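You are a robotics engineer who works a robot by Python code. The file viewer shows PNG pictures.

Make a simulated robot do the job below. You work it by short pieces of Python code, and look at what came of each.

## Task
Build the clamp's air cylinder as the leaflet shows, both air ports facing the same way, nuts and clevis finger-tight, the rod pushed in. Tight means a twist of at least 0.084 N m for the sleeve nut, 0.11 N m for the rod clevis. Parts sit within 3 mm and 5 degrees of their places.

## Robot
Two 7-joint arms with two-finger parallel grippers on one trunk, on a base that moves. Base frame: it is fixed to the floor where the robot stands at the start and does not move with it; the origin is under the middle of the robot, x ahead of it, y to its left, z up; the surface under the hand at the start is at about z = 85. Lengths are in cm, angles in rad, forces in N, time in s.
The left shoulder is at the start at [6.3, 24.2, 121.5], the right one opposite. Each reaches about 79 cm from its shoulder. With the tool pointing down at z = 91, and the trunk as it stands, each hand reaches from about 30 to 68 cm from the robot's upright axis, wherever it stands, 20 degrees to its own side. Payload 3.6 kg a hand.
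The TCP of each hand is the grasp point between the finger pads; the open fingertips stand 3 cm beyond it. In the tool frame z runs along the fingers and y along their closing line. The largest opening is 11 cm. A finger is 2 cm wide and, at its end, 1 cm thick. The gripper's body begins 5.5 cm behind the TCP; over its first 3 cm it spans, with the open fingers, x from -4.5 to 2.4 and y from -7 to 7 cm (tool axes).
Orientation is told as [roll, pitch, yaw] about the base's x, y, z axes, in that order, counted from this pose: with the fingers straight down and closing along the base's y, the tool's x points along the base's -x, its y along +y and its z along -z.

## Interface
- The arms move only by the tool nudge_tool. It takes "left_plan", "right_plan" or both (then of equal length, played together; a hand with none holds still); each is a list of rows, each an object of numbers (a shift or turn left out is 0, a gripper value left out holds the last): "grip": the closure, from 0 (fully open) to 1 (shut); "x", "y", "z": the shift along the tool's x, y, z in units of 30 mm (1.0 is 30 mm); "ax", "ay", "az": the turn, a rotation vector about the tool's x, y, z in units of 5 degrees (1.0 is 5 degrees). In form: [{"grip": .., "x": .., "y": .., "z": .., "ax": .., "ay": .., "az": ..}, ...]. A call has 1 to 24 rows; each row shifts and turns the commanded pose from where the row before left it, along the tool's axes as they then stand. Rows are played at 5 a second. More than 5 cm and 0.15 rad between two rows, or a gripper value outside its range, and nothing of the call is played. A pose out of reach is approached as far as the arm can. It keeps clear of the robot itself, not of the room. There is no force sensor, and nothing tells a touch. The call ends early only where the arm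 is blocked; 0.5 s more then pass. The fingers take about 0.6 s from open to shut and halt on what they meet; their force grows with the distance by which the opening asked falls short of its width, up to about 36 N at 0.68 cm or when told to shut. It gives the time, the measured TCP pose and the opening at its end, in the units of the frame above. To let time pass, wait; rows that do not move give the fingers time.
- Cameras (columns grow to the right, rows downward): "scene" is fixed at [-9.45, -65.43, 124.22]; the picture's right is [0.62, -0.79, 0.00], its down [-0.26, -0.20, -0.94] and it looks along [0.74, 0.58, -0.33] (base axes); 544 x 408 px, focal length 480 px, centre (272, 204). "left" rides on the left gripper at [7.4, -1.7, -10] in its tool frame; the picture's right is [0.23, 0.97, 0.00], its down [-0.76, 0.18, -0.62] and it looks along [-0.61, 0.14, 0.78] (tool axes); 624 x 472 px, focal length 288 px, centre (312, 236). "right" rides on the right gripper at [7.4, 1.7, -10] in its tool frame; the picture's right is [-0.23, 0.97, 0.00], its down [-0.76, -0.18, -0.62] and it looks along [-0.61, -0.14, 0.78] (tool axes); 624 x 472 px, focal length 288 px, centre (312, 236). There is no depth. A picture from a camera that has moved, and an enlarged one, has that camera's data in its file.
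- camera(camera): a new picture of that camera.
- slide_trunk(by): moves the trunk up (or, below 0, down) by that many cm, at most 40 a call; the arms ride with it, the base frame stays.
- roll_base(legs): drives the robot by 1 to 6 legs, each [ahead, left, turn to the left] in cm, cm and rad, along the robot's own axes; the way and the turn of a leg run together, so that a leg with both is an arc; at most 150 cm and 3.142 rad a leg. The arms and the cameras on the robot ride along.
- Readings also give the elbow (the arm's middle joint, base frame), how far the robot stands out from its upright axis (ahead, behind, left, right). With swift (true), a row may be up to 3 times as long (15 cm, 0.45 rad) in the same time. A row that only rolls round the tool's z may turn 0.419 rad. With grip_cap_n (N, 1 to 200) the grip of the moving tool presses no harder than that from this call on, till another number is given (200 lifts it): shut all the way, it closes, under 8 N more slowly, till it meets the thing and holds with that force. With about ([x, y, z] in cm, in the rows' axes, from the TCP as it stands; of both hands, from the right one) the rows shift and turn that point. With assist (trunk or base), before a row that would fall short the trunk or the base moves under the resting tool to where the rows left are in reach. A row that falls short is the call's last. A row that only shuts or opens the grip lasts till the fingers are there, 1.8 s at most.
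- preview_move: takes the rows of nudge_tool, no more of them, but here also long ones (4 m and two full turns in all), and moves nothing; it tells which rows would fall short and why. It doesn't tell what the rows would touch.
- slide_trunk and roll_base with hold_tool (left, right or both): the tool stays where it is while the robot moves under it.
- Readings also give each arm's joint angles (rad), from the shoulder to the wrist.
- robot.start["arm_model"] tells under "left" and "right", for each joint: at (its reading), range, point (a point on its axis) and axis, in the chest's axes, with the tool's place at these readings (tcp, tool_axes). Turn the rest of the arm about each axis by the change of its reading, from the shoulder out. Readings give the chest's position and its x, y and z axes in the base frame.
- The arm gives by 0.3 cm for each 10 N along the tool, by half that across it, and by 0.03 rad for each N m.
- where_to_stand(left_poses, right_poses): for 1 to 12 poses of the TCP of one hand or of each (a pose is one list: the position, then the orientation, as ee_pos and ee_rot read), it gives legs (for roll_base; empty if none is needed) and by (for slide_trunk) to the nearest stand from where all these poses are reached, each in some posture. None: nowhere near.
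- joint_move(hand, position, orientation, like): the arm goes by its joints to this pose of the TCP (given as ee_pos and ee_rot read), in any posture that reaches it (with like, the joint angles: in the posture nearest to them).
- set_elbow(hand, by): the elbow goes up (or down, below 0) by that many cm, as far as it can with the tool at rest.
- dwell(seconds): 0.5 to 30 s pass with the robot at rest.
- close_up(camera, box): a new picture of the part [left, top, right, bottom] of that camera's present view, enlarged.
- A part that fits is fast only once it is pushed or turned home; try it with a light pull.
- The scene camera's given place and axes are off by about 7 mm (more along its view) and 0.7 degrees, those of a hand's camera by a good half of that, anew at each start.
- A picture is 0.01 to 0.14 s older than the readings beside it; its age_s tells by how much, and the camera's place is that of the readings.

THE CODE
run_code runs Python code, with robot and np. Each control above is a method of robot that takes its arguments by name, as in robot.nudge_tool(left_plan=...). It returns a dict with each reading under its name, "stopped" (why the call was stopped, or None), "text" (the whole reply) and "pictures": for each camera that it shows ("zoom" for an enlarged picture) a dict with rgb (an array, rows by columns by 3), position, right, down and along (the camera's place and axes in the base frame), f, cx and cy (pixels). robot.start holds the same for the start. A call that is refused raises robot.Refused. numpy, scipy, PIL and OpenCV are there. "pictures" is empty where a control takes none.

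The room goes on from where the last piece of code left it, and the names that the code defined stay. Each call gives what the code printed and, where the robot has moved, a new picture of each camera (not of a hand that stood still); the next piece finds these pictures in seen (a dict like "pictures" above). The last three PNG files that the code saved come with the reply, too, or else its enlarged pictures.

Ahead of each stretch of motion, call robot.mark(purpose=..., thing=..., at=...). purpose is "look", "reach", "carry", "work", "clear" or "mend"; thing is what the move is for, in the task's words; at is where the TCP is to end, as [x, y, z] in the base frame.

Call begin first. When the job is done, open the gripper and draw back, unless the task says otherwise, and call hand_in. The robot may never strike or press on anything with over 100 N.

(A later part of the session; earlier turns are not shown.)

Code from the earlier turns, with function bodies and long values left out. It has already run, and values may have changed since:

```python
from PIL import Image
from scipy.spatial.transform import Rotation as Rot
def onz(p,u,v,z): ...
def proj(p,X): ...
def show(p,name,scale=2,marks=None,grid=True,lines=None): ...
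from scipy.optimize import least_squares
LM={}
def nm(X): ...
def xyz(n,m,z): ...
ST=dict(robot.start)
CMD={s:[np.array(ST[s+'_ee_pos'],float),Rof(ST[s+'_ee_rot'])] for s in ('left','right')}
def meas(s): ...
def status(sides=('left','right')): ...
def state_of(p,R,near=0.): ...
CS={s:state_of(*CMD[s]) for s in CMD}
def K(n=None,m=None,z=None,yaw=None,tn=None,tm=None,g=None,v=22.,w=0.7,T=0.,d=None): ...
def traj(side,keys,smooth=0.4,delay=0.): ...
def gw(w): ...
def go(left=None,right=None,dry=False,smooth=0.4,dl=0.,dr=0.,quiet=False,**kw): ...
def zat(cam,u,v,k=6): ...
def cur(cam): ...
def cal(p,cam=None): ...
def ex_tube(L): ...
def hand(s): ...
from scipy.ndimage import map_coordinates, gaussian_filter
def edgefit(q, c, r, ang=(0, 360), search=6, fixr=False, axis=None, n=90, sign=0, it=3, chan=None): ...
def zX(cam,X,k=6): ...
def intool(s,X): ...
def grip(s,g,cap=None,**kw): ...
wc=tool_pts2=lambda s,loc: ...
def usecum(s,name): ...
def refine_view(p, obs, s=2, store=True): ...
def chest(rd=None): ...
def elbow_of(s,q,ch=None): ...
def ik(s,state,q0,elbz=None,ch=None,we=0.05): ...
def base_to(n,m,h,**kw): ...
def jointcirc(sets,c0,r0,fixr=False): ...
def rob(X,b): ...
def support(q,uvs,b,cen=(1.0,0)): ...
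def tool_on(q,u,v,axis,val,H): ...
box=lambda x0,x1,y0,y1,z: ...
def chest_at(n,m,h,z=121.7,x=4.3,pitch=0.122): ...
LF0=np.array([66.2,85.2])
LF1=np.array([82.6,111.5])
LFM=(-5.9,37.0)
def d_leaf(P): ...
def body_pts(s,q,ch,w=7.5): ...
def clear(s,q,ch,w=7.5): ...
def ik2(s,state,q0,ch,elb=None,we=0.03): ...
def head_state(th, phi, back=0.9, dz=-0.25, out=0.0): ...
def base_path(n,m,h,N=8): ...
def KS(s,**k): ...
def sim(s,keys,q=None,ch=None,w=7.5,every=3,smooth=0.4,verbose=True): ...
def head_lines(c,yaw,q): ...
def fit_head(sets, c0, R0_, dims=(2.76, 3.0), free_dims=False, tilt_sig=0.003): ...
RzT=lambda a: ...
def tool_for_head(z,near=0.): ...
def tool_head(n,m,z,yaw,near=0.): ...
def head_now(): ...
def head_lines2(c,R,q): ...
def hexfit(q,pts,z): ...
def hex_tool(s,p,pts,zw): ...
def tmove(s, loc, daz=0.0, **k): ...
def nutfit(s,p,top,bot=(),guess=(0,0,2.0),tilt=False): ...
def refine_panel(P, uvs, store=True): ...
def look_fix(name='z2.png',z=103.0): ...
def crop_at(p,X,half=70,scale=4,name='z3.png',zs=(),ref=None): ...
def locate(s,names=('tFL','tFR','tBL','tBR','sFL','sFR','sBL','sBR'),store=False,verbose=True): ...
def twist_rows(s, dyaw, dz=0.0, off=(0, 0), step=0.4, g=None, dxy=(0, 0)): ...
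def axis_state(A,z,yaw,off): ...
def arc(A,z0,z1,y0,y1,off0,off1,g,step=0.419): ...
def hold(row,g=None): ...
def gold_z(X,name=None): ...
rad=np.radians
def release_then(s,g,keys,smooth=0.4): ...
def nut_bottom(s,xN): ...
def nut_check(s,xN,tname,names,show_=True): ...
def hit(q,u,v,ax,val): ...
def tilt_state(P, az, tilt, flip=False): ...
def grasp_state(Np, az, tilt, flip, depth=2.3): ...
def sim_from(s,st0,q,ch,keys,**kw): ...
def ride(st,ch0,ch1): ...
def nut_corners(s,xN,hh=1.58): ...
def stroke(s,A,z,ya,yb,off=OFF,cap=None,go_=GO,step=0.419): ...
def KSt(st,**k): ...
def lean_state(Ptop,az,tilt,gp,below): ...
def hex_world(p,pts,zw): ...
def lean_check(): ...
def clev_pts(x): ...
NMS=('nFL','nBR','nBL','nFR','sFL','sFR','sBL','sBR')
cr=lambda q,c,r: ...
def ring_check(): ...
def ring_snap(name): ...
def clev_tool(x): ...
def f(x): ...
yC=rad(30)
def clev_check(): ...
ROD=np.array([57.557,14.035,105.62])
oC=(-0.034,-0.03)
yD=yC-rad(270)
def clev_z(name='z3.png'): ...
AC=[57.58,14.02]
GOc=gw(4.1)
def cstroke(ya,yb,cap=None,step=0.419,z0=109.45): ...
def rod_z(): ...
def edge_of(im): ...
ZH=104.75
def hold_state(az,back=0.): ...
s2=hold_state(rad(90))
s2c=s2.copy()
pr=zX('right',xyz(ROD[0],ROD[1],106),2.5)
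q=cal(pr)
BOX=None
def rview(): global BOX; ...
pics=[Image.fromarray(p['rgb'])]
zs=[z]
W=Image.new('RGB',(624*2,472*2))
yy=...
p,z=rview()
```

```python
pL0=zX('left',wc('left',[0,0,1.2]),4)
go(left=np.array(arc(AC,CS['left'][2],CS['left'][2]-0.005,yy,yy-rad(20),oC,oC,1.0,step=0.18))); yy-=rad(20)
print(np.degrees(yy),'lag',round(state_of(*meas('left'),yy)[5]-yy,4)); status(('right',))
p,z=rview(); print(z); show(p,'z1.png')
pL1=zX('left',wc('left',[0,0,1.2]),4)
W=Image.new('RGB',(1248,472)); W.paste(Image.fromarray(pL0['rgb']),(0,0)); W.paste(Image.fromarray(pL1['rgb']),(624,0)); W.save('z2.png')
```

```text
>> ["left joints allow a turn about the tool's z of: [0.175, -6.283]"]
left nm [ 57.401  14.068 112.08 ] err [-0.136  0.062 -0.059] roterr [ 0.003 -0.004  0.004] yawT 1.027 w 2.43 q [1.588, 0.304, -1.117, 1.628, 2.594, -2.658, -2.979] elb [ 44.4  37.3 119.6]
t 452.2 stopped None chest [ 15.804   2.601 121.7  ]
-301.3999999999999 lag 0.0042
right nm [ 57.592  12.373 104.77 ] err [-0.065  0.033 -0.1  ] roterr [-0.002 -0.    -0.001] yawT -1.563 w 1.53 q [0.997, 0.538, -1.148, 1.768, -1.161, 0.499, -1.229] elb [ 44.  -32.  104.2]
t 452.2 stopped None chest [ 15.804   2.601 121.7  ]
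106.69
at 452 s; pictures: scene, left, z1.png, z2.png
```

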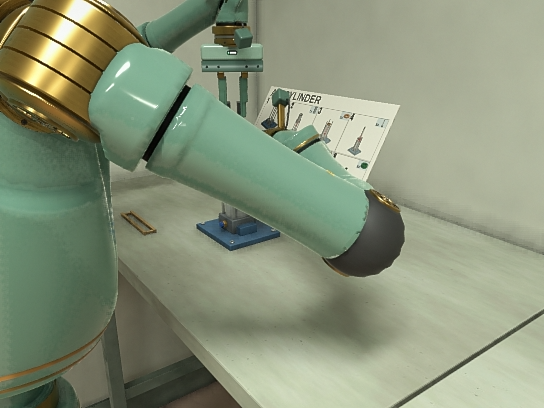

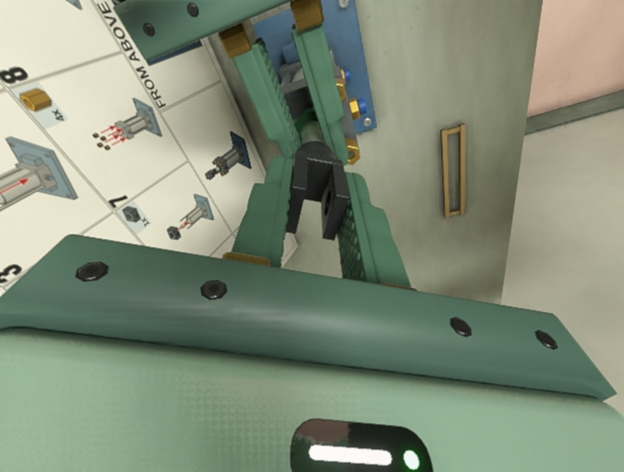

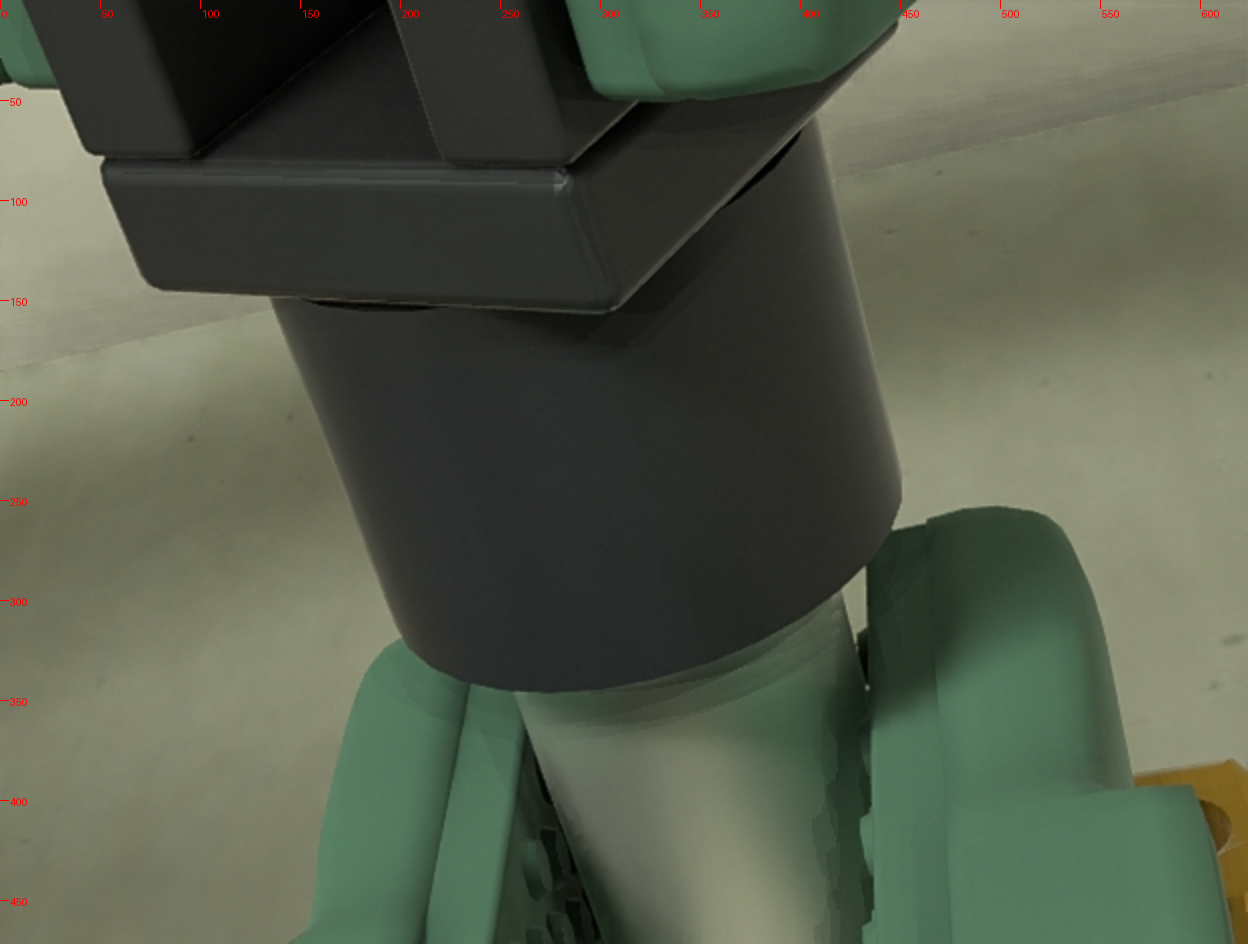

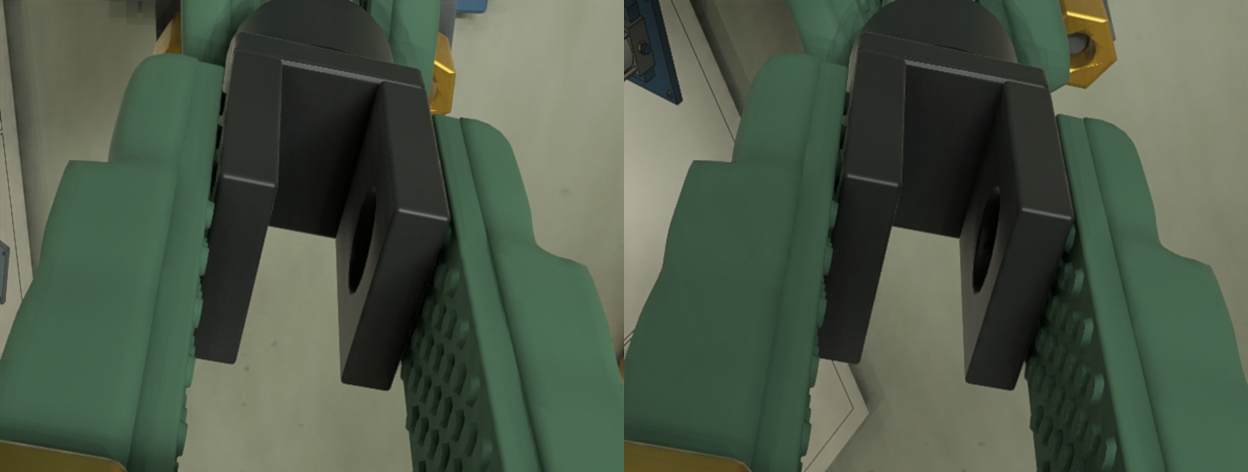

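```python
import cv2
def surf(q,u,v):
    X=onz(q,u,v,85.3); C=nm(q['position']); d=nm(X)-C; a=LF1-LF0; nrm=np.array([a[1],0,-a[0]])
    t=(nrm@(np.array([LF0[0],0,LF0[1]])-C))/(nrm@d); Y=C+t*d
    if 0<t<1 and LFM[0]<Y[1]<LFM[1] and 85<Y[2]<111.5: return xyz(*Y)
    return X
PT={'left':[(110,135),(190,215),(60,190),(452,140),(452,205),(228,155)],'right':[(480,150),(540,185),(555,55),(425,215)]}
def grab(): return {s:[zat(s,u,v,6) for u,v in PT[s]] for s in PT}
def spring(g0,g1):
    for s in PT:
        X=[];D=[];Q=[]
        for p0,p1 in zip(g0[s],g1[s]):
            a,b=[cv2.GaussianBlur(cv2.cvtColor(p['rgb'],cv2.COLOR_RGB2GRAY).astype(np.float32),(0,0),1.5) for p in(p0,p1)]
            Wm=np.eye(2,3,dtype=np.float32); sh,_=cv2.phaseCorrelate(a,b,cv2.createHanningWindow(a.shape[::-1],cv2.CV_32F)); Wm[:,2]=sh
            _,Wm=cv2.findTransformECC(a,b,Wm,cv2.MOTION_TRANSLATION,(3,60,1e-6))
            q=cal(p0); X.append(surf(q,312,236)); D.append(Wm[:,2]); Q.append(q)
        T=hand(s)[0]
        def f(c):
            Rr=Rot.from_rotvec(c[3:]).as_matrix(); e=[]
            for x,d,q in zip(X,D,Q): e+=list((proj(q,T+Rr.T@(x-T-c[:3]))-proj(q,x)-d)/0.3)
            return np.r_[e,c[:3]/0.1,c[3:5]/0.003]
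        sol=least_squares(f,np.zeros(6),x_scale=[.05]*3+[.002]*3); cov=np.linalg.inv(sol.jac.T@sol.jac)
        print(s,'shift',nm(sol.x[:3]).round(3),'rot',sol.x[3:].round(4),'+-',np.sqrt(cov[5,5]).round(4),'res',np.abs(sol.fun[:-5]).max().round(1),np.round(D,1).tolist())
g0=grab(); q0=(ST['left_joint angles'],ST['right_joint angles'])
grip('left',GOc)
g1=grab(); spring(g0,g1); print(np.array(ST['left_joint angles'])-q0[0],np.array(ST['right_joint angles'])-q0[1]); status()
```

```text
grip left 4.07 t 452.7 None
left shift [-0.011  0.089  0.042] rot [-0.001  0.     0.   ] +- 0.0003 res 3.2 [[-1.899999976158142, -6.099999904632568], [-2.700000047683716, -3.4000000953674316], [-3.200000047683716, -7.400000095367432], [-0.699999988079071, -2.5999999046325684], [-0.5, -2.5999999046325684], [-1.600000023841858, -4.400000095367432]]
right shift [ 0.013 -0.02   0.004] rot [ 0.    -0.002  0.005] +- 0.0006 res 0.3 [[4.5, 3.200000047683716], [3.4000000953674316, 4.900000095367432], [7.5, 4.199999809265137], [2.799999952316284, 2.4000000953674316]]
[ 0.     0.001  0.002  0.     0.001  0.    -0.002] [ 0.     0.     0.001 -0.002  0.002  0.007 -0.007]
left nm [ 57.511  14.258 112.17 ] err [-0.025  0.251  0.031] roterr [ 0.003 -0.004  0.004] yawT 1.027 w 4.07 q [1.588, 0.305, -1.115, 1.628, 2.595, -2.658, -2.981] elb [ 44.5  37.3 119.6]
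right nm [ 57.582  12.37  104.79 ] err [-0.075  0.031 -0.08 ] roterr [-0.003 -0.001  0.001] yawT -1.539 w 1.53 q [0.997, 0.538, -1.147, 1.766, -1.159, 0.506, -1.236] elb [ 44.  -32.  104.2]
t 452.7 stopped None chest [ 15.801   2.61  121.7  ]
at 453 s; pictures: scene, left, 1429_zoom.png, 1430_zoom.png, 1431_zoom.png
```

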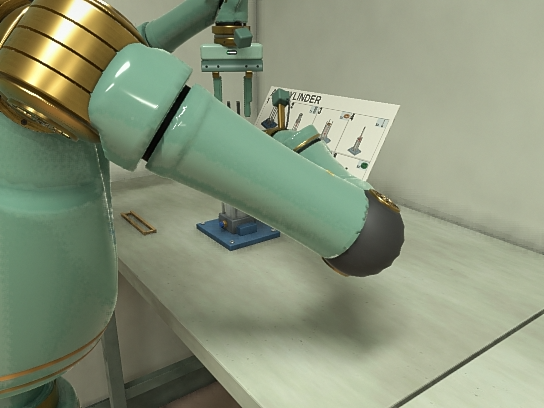

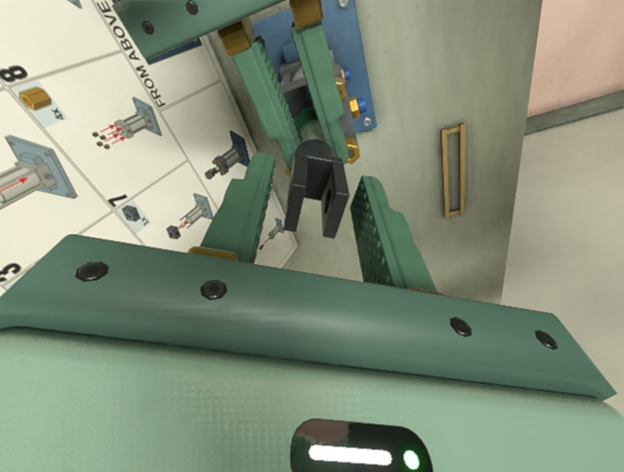

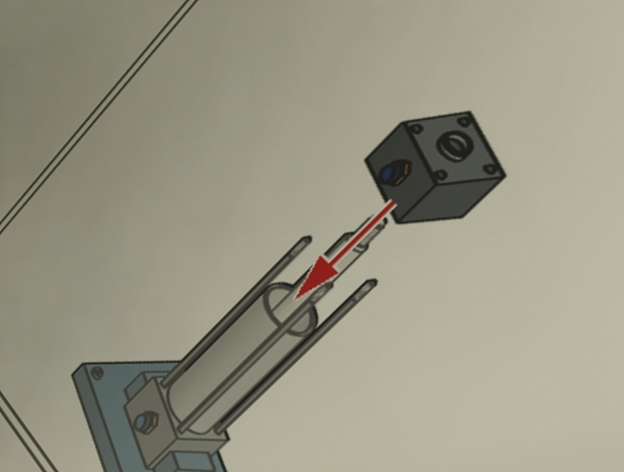

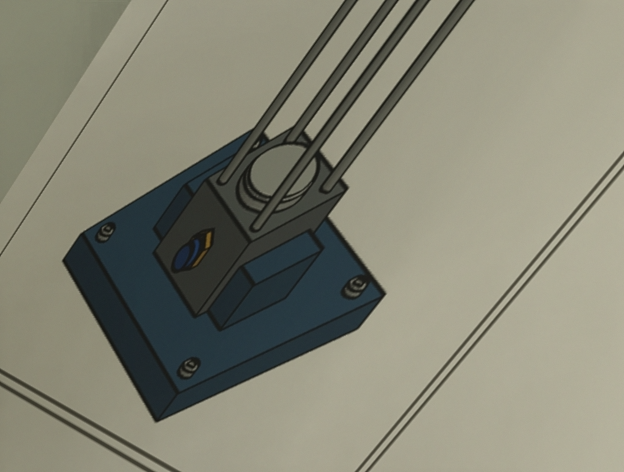

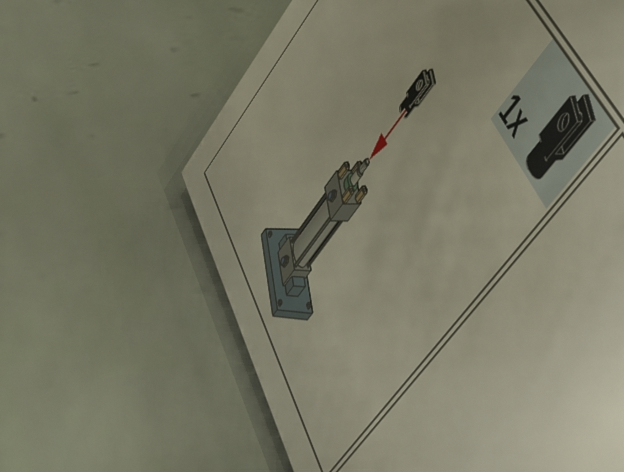

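```python
grip('right',1.0,cap=200)
AC=[57.58,13.95]
lag=cstroke(yy+np.pi,rad(-270),cap=14,step=0.30,z0=112.1); print(); status()
p,z=rview(); print(z); show(p,'z1.png')
pL1=zX('left',wc('left',[0,0,1.2]),4); show(pL1,'z2.png')
```

```text
grip right 1.53 t 453.4 None
w 2.39 lag 0.0051 err [ 0.05  0.34 -0.04] t 459.1 j [2.52, -2.48, -2.578] 
left nm [ 57.597  14.252 112.01 ] err [ 0.047  0.336 -0.038] roterr [0.002 0.003 0.005] yawT 1.576 w 2.39 q [1.655, 0.33, -1.213, 1.618, 2.52, -2.48, -2.578] elb [ 44.1  38.1 121.4]
right nm [ 57.476  12.411 104.82 ] err [-0.181  0.072 -0.05 ] roterr [-0.003  0.001 -0.008] yawT -1.587 w 1.52 q [0.997, 0.538, -1.15, 1.77, -1.162, 0.492, -1.222] elb [ 44.1 -32.2 104.4]
t 459.1 stopped None chest [ 15.705   2.582 121.74 ]
107.595
at 459 s; pictures: scene, left, z1.png, z2.png
```

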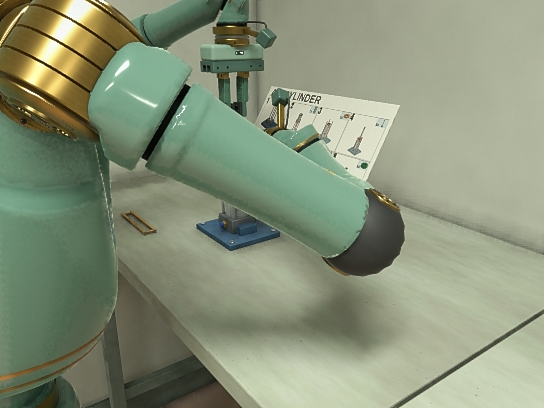

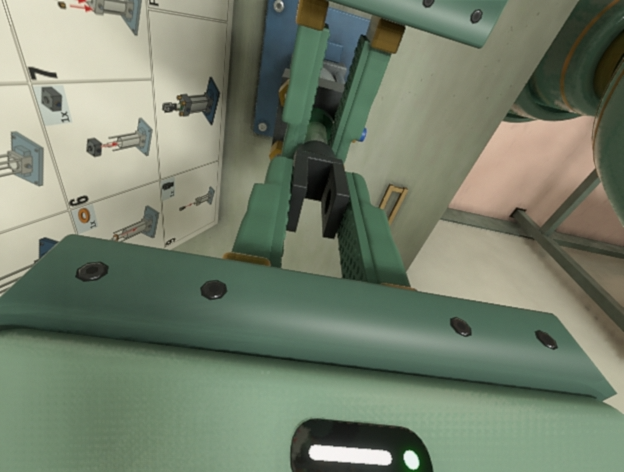

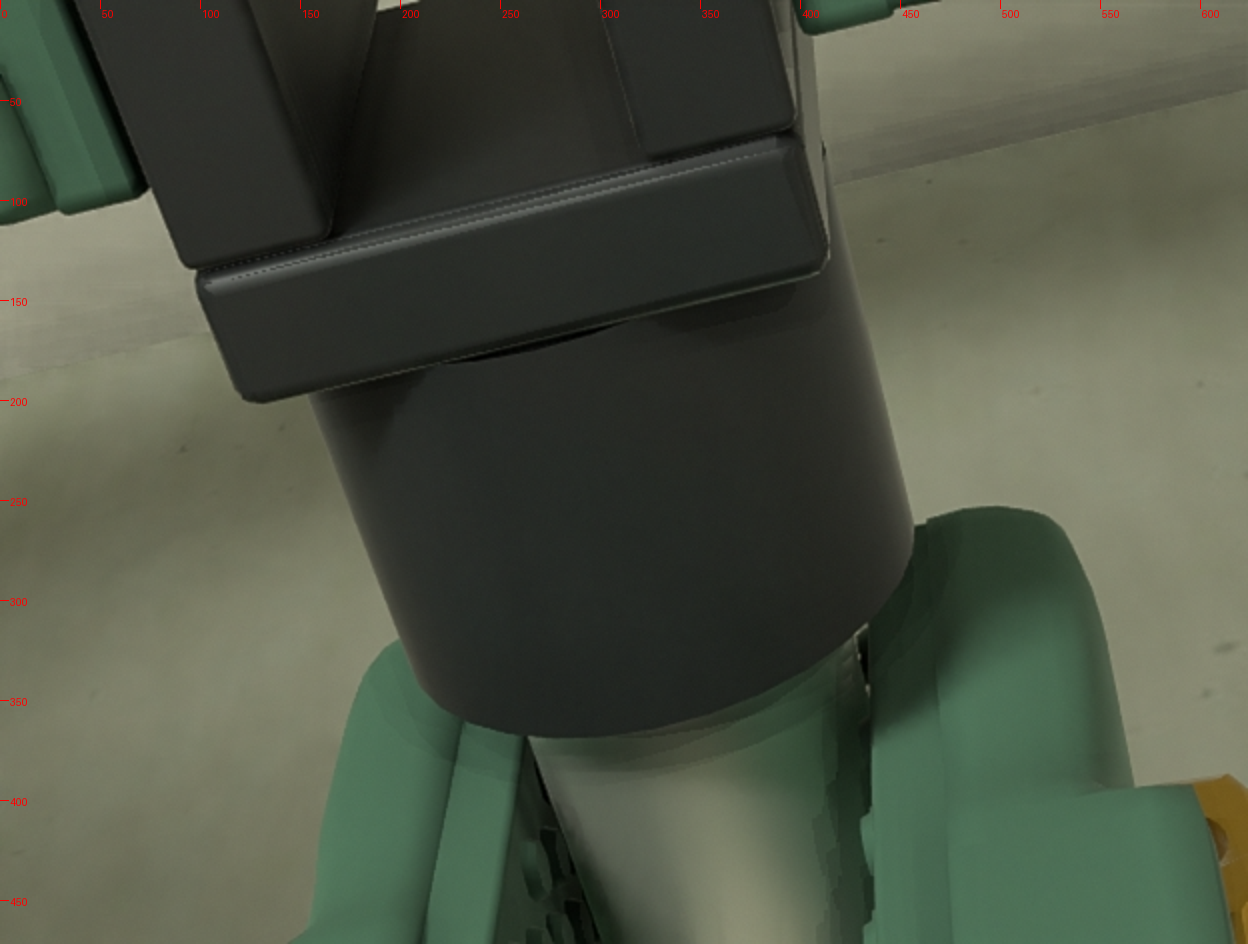

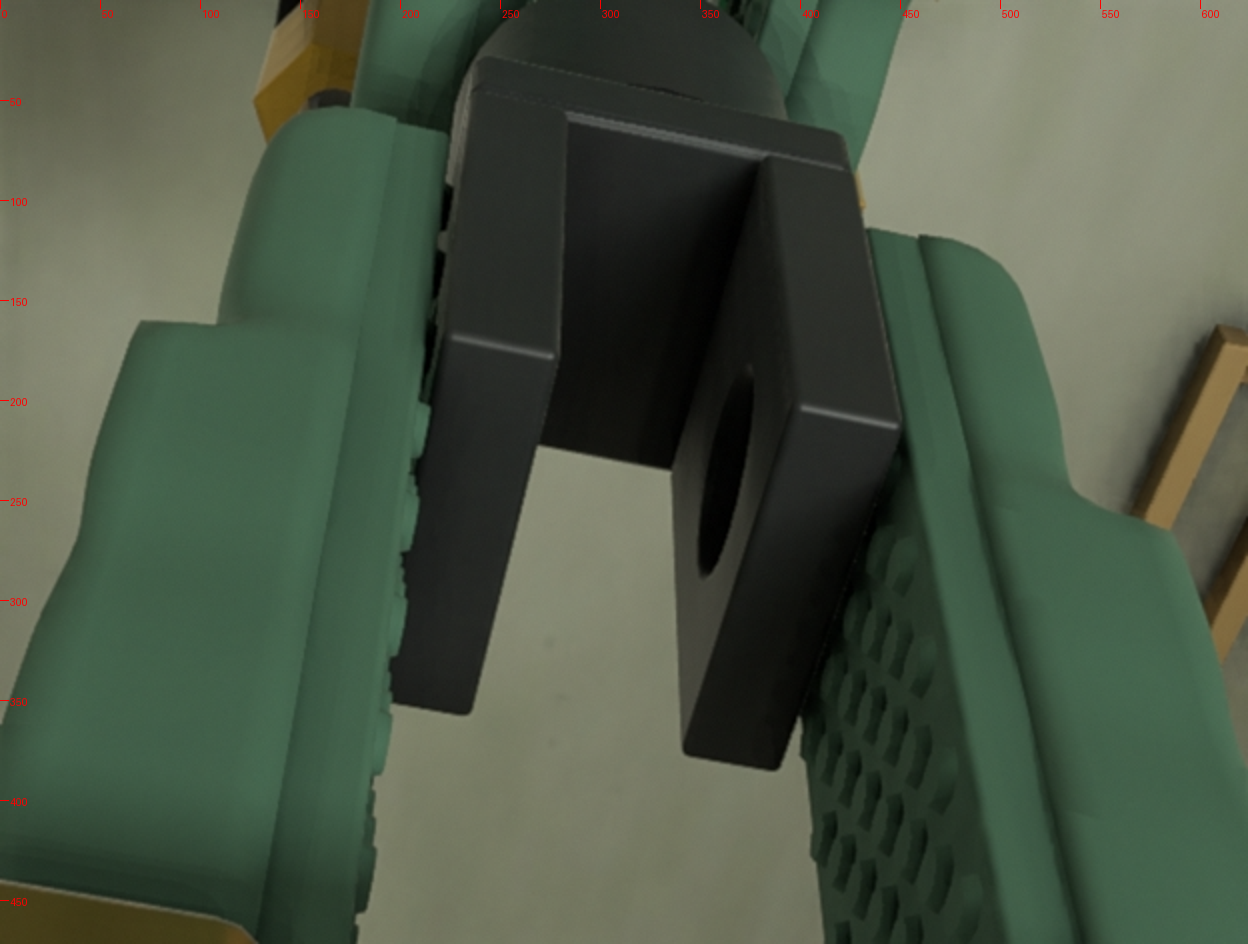

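```python
robot.mark(purpose='work',thing='piston rod (push in)',at=list(xyz(AC[0],AC[1],109.5)))
SR=release_then('right',gw(3.6),[K(d=[0,-6,0.4],v=12),K(d=[0,-7,2.5],v=16,g=gw(5.0))])
SL=traj('left',[K(d=[0,0.0,-2.2],v=3.5),K(d=[0,0,-0.55],v=1.5)],0.2,1.0)
go(left=SL,right=SR)
locate('left',names=NMS); print('hand-cmd',nm(hand('left')[0]-CMD['left'][0]))
locate('right',names=('nFL','nFR','nBR','nBL','sFR','sBR'))
pr=zX('right',xyz(ROD[0],ROD[1],103.5),5); q=cal(pr); show(pr,'z1.png',lines=[cr(q,xyz(ROD[0],ROD[1],104.03),1.19),cr(q,xyz(ROD[0],ROD[1],102.15),1.45)],marks=[proj(q,LM[k]) for k in('nFL','nFR','nBR','nBL')])
```

```text
>> ["left joints allow a turn about the tool's z of: [0.698, -6.283]", "right joints allow a turn about the tool's z of: [5.934, -1.745]"]
left nm [ 57.473  14.038 109.56 ] err [-0.077  0.122  0.262] roterr [ 0.    -0.006  0.001] yawT 1.572 w 2.42 q [1.583, 0.333, -1.199, 1.649, 2.442, -2.464, -2.59] elb [ 43.9  38.2 119.3]
right nm [ 57.521  -0.585 107.66 ] err [-0.136  0.076 -0.11 ] roterr [ 0.     0.    -0.003] yawT -1.575 w 4.98 q [0.855, 0.869, -0.902, 1.927, -0.991, 0.744, -1.426] elb [ 39.  -41.4 106.8]
t 462.5 stopped None chest [ 15.66    2.558 121.74 ]
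located on ['nBR', 'nFR', 'sBL', 'sBR'] corr [-0.06   0.003  0.05 ] max res 0.0084
hand-cmd [-0.101  0.168  0.313]
no landmarks
at 463 s; pictures: scene, right, left, z1.png
```

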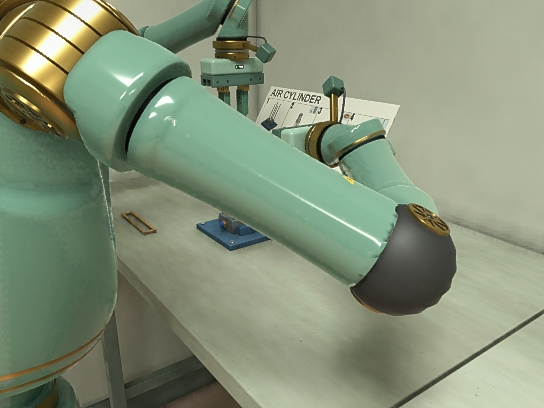

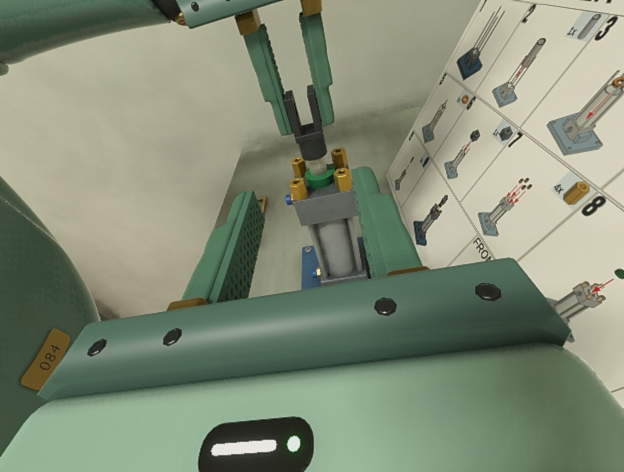

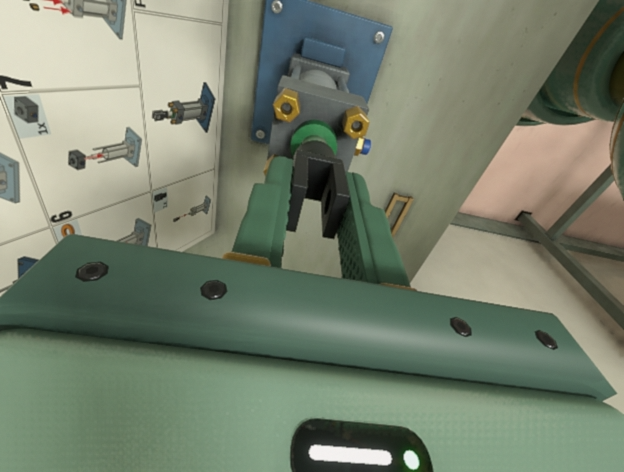

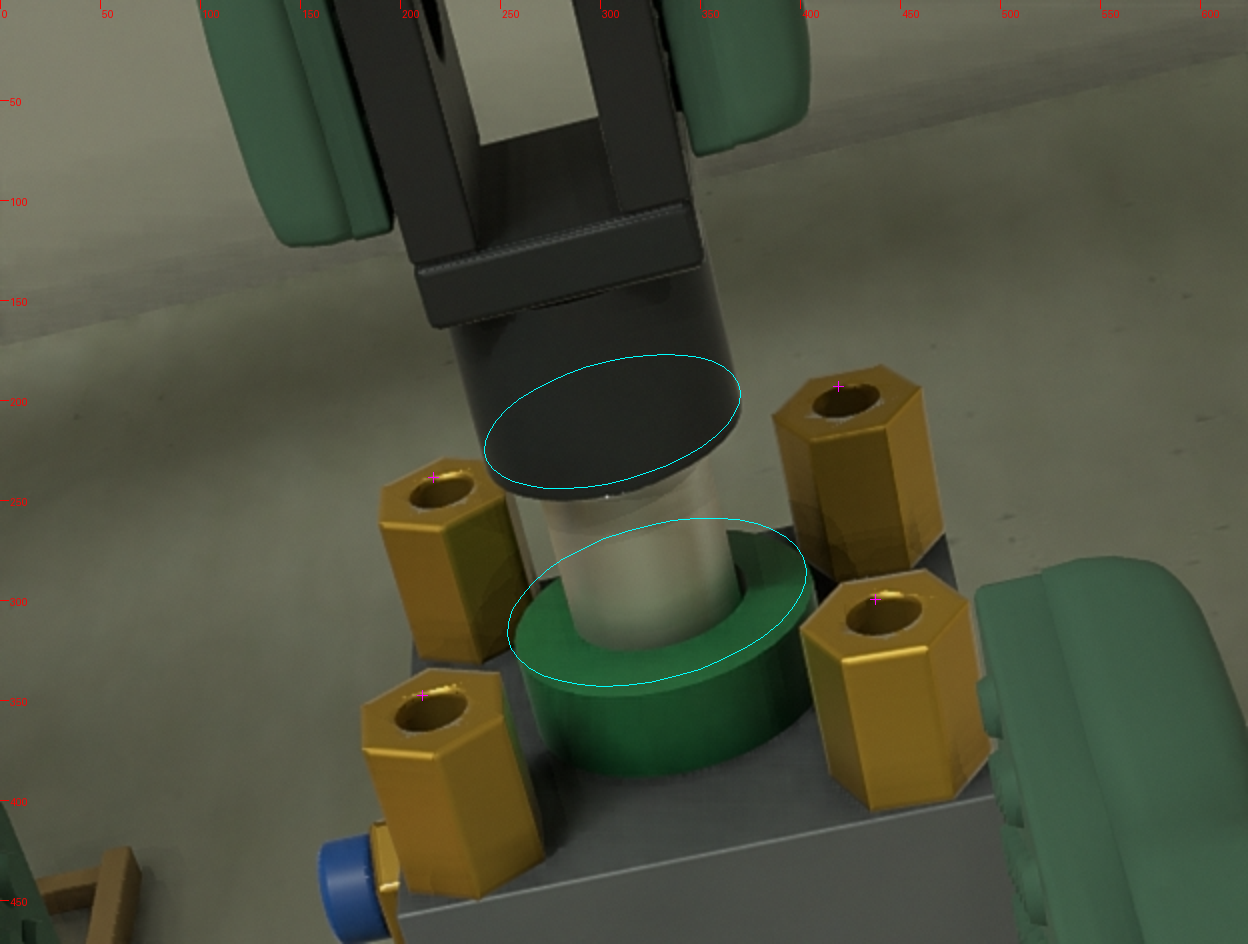

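```python
pb=zX('left',LM['nBR'],6); show(pb,'z1.png')
pf=zX('left',LM['nFR'],6); show(pf,'z2.png')
```

```text
at 463 s; pictures: z1.png, z2.png
```

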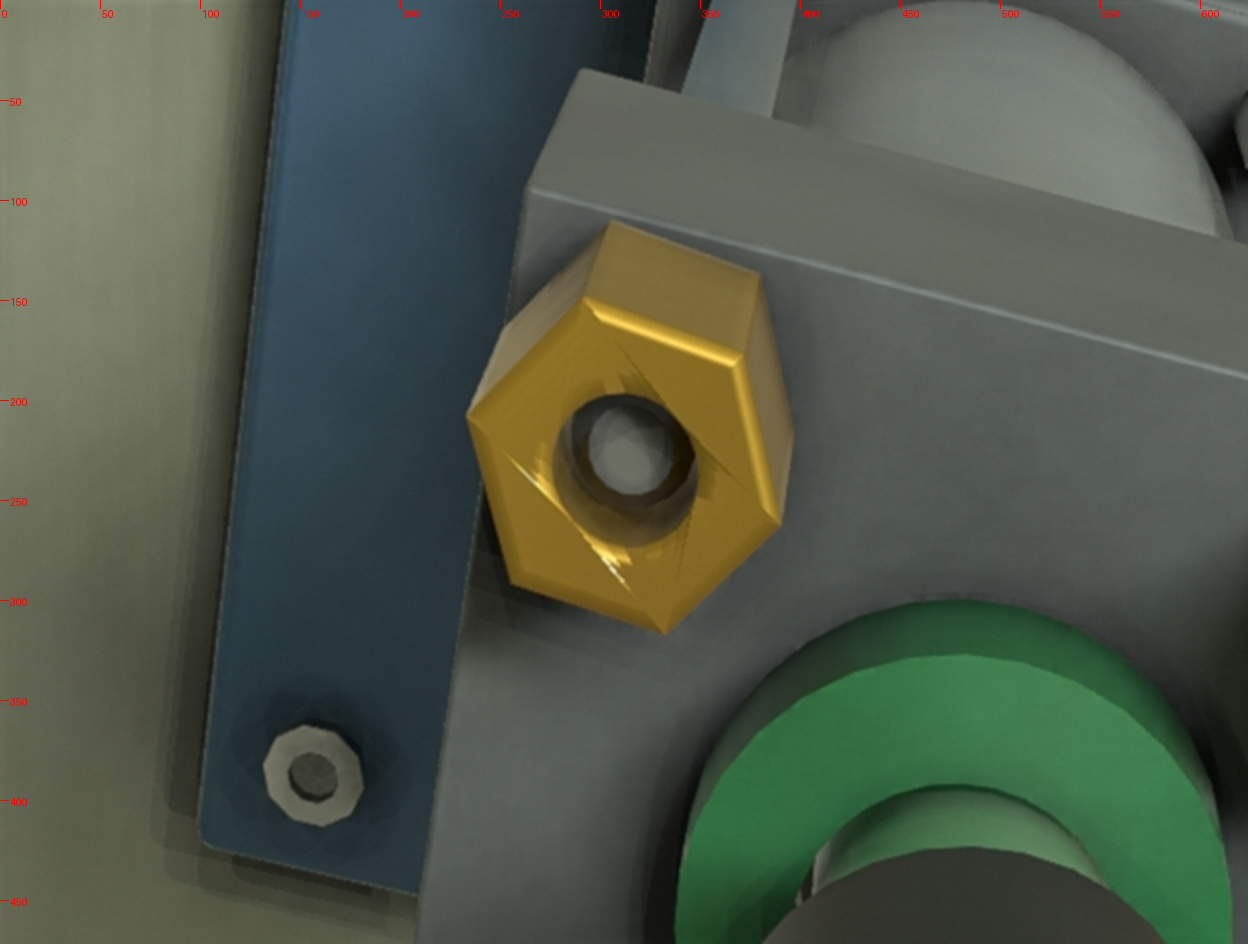

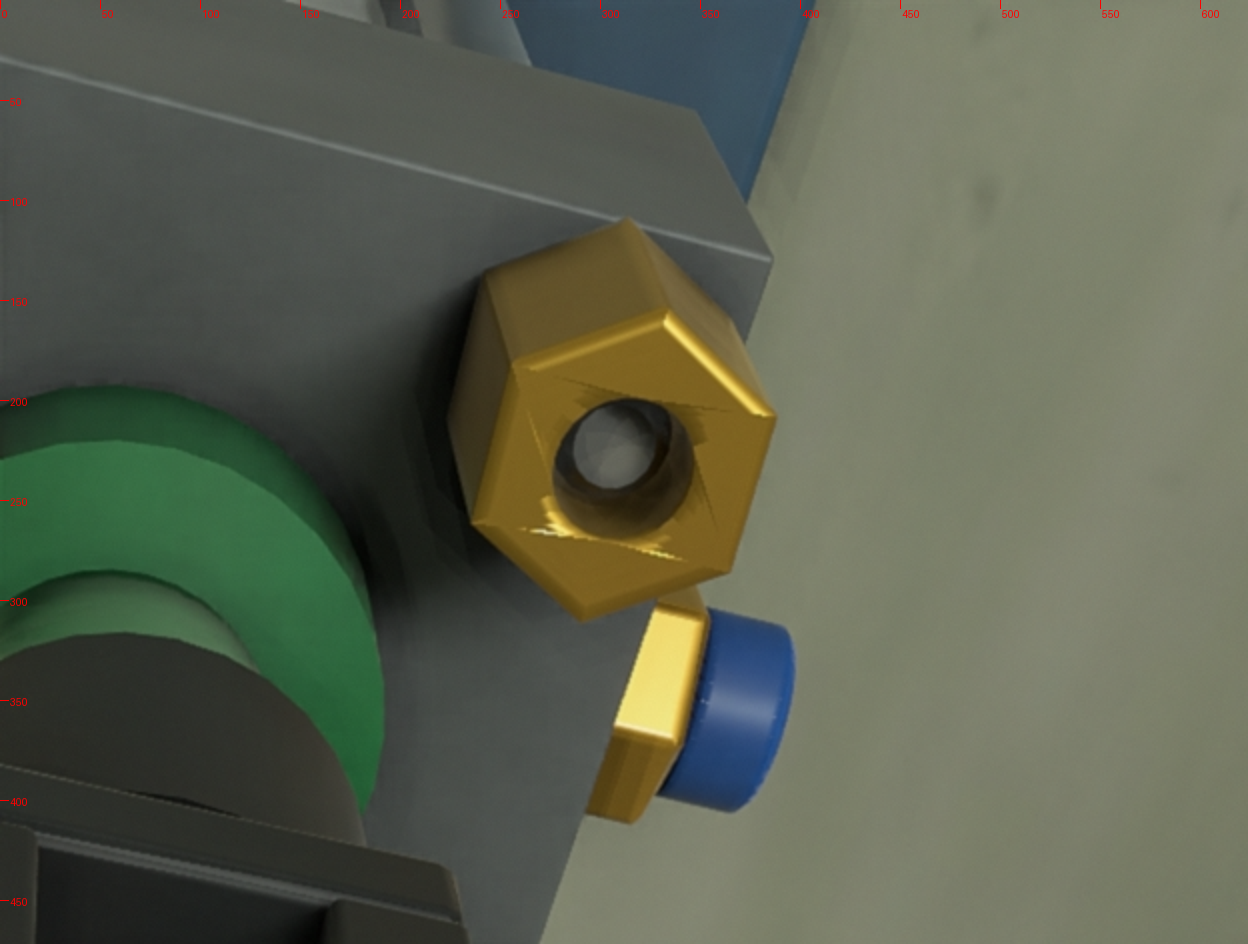

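```python
print('BR',[np.round(v,3) for v in hex_world(pb,[(585,297),(745,356),(781,523),(666,635),(511,583),(467,414)],102.82)])
print('FR',[np.round(v,3) for v in hex_world(pf,[(668,310),(777,415),(731,573),(582,623),(471,522),(512,362)],102.82)])
def tip_depth(p,k):
    q=cal(p); X=LM['n'+k]; px=q['f']/np.linalg.norm(X-q['position'])
    c,r_,e,sh=edgefit(q,X,0.335,search=0.05*px,n=90)
    c2,r2,e2,sh2=edgefit(q,np.r_[c[:2],102.42],0.197,search=0.035*px,n=90,sign=-1)
    C=q['position']; d=c2-C; t=((c-C)[:2]@d[:2])/(d[:2]@d[:2]); Y=C+t*d
    print(k,'hole',round(r_,3),round(sh,2),'tip',round(r2,3),round(sh2,2),'depth',round(102.84-Y[2],4),'miss',np.linalg.norm((Y-c)[:2]).round(4),'tan',round(np.linalg.norm(d[:2])/-d[2],2))
tip_depth(pb,'BR'); tip_depth(pf,'FR')
```

```text
BR [array([ 59.583,  11.997, 102.82 ]), np.float64(0.748), np.float64(-0.095)]
FR [array([ 55.501,  12.017, 102.82 ]), np.float64(0.746), np.float64(-0.477)]
BR hole 0.334 0.94 tip 0.199 0.74 depth 0.3576 miss 0.0014 tan 0.27
FR hole 0.334 0.86 tip 0.199 0.77 depth 0.3489 miss 0.0038 tan 0.34
at 463 s; pictures: none, as the robot has not moved
```

```python
A=[59.60,11.93]; y2=rad(-185.4); o5=(-0.55,0)
hi=axis_state(A,113.2,y2,(-1.2,0)); hi[:2]+=[0.15,-0.25]; lo=axis_state(A,105.3,y2,(-1.2,0)); lo[:2]+=[0.05,-0.1]; fin=axis_state(A,105.25,y2,o5)
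keys=[K(z=113.4,v=12),KSt(hi,g=gw(2.1)),KSt(lo,v=10),KSt(fin,v=3)]
sim('left',keys,w=2.1,every=6)
robot.mark(purpose='reach',thing='sleeve nut',at=list(xyz(*fin[:3])))
S=release_then('left',gw(3.3),keys); go(left=S)
locate('left',names=NMS); print('nut in tool',intool('left',LM['nBR']),'hand-cmd',nm(hand('left')[0]-CMD['left'][0]))
p=zX('left',LM['nBR'],4); show(p,'z1.png')
pr=zX('right',xyz(58.5,13,105),3); show(pr,'z2.png')
```

```text
[ 57.5  13.9 109.9] 0.0 [ 1.59  0.33 -1.2   1.64  2.45 -2.47 -2.59] [ 44.   37.7 119.5] {'leaf': (17.1, 'fing'), 'back': (37.1, 'body'), 'side': (26.1, 'upper')}
[ 58.9  13.  113.3] 0.0 [ 1.77  0.3  -1.34  1.52  2.49 -2.31 -2.16] [ 44.3  36.8 124.7] {'leaf': (17.6, 'fing'), 'back': (33.3, 'cam'), 'side': (27.0, 'upper')}
[ 60.7  11.7 113.1] 0.0 [ 1.89  0.25 -1.52  1.41  2.47 -2.11 -1.55] [ 44.3  35.2 127.8] {'leaf': (16.6, 'cam'), 'back': (29.4, 'cam'), 'side': (28.6, 'upper')}
[ 60.3  11.8 105.3] 0.0 [ 1.74  0.28 -1.55  1.49  2.26 -1.96 -1.49] [ 44.6  36.2 123.1] {'leaf': (12.6, 'cam'), 'back': (29.9, 'cam'), 'side': (27.6, 'upper')}
[ 60.1  11.9 105.2] 0.0 [ 1.74  0.28 -1.55  1.5   2.26 -1.96 -1.49] [ 44.6  36.3 123.1] {'leaf': (12.7, 'cam'), 'back': (30.0, 'cam'), 'side': (27.5, 'upper')}
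worst {'leaf': (12.5, 'cam'), 'back': (29.2, 'cam'), 'side': (26.1, 'upper'), 'table': (25.5, 'body'), 'ftab': (17.3, 'fing')}
>> ["left joints allow a turn about the tool's z of: [1.92, -5.236]"]
left nm [ 60.224  11.976 105.28 ] err [0.076 0.098 0.03 ] roterr [ 0.001  0.001 -0.001] yawT 3.046 w 2.09 q [1.751, 0.288, -1.562, 1.508, 2.26, -1.951, -1.494] elb [ 44.7  36.6 123.2]
t 467.4 stopped None chest [ 15.679   2.564 121.74 ]
located on ['nBR', 'nBL', 'nFR', 'sBL'] corr [-0.027 -0.024  0.014] max res 0.009600000000000001
nut in tool [-0.545 -0.009  2.448] hand-cmd [-0.017  0.061  0.038]
at 467 s; pictures: scene, left, z1.png, z2.png
```

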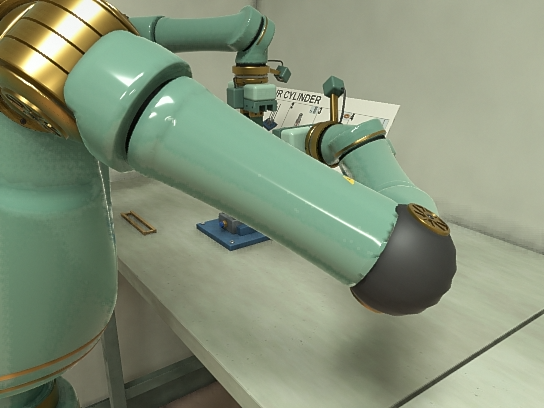

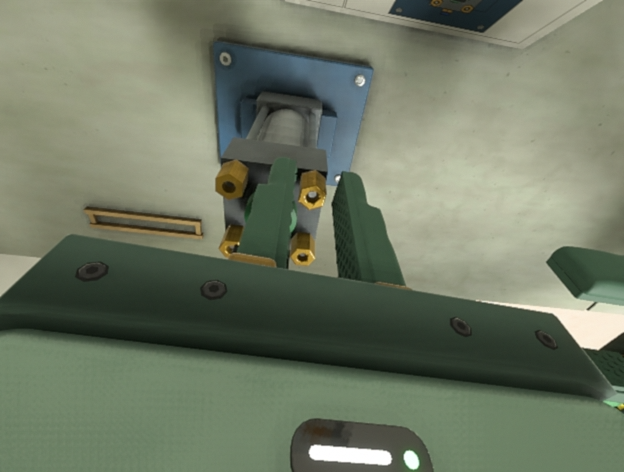

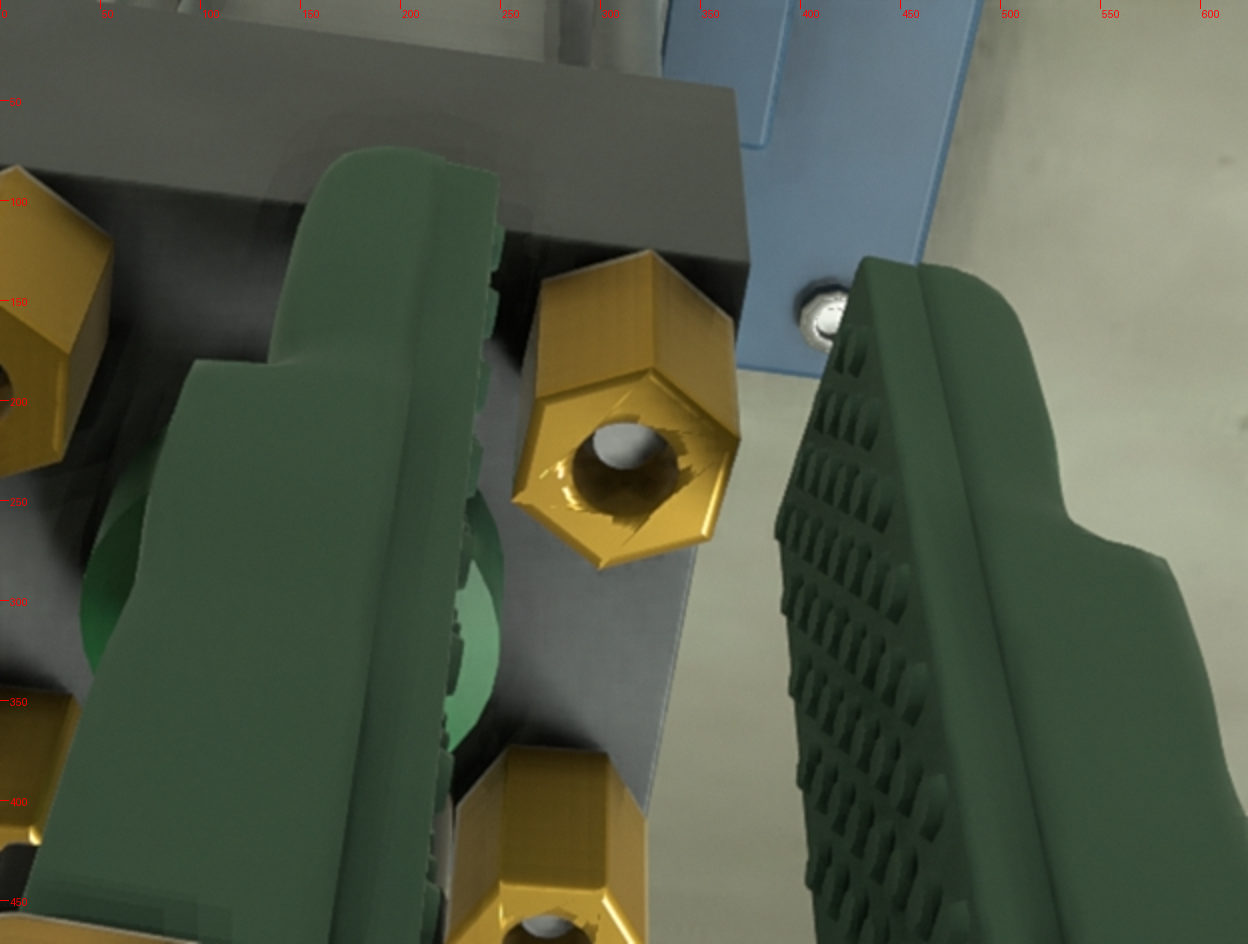

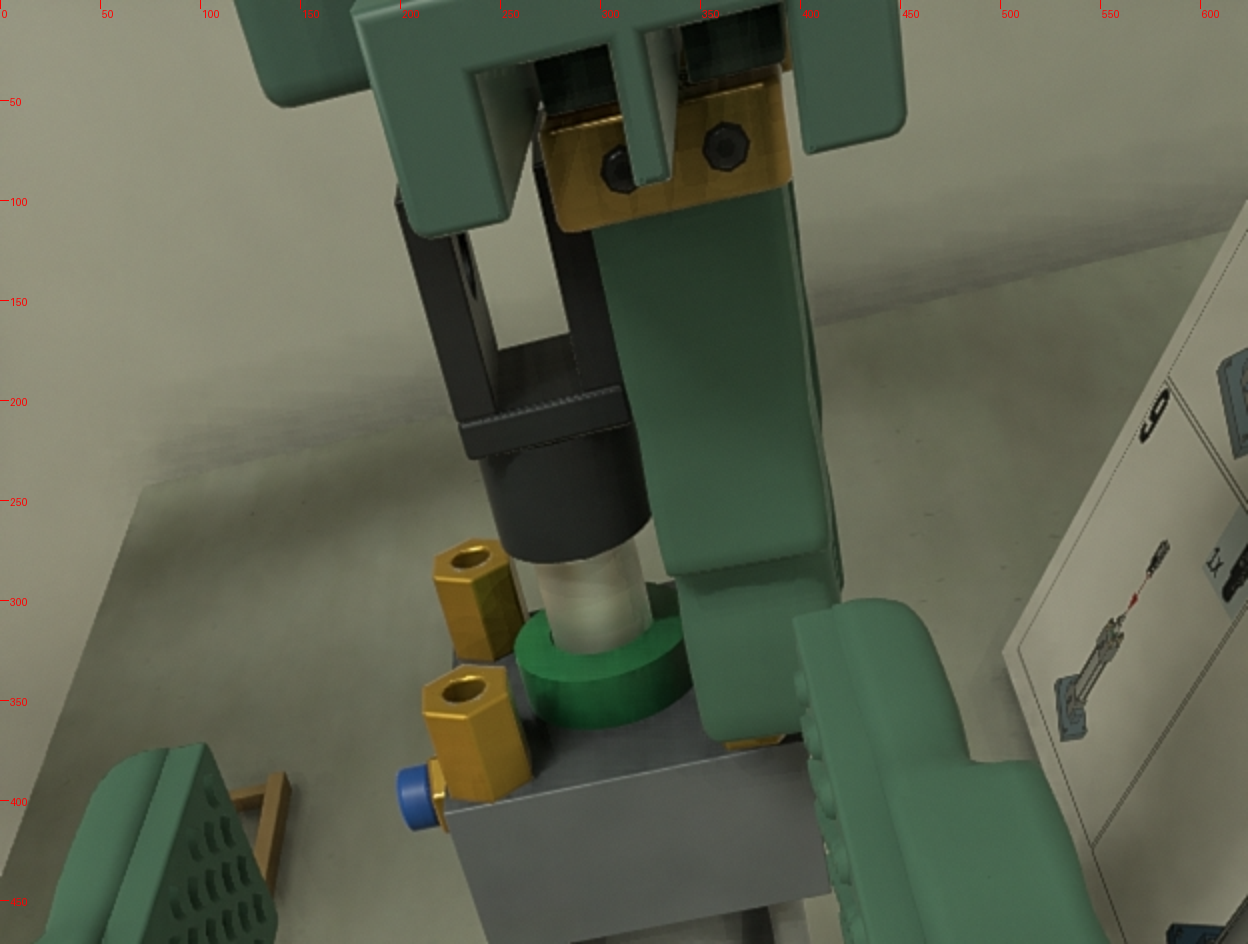

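```python
import inspect
print(status())
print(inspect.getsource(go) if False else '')
print(A, y2, o5)
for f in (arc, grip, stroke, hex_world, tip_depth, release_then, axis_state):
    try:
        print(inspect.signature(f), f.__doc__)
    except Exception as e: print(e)
p=robot.camera(camera='left')['pictures']['left']
show(p,'z1.png')
```

```text
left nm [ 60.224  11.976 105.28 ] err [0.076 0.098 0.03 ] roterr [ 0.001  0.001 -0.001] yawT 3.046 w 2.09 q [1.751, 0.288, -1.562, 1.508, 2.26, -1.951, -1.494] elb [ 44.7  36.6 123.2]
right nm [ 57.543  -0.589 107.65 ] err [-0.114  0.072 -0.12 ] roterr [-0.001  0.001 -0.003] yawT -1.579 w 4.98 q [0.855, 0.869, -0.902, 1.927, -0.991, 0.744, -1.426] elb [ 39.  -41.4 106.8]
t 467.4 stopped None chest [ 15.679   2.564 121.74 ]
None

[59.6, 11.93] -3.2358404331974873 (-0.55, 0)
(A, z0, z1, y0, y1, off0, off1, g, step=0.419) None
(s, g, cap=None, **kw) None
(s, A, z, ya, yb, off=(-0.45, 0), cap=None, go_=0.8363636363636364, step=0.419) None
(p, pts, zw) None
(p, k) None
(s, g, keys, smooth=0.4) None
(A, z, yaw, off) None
at 467 s; pictures: z1.png
```

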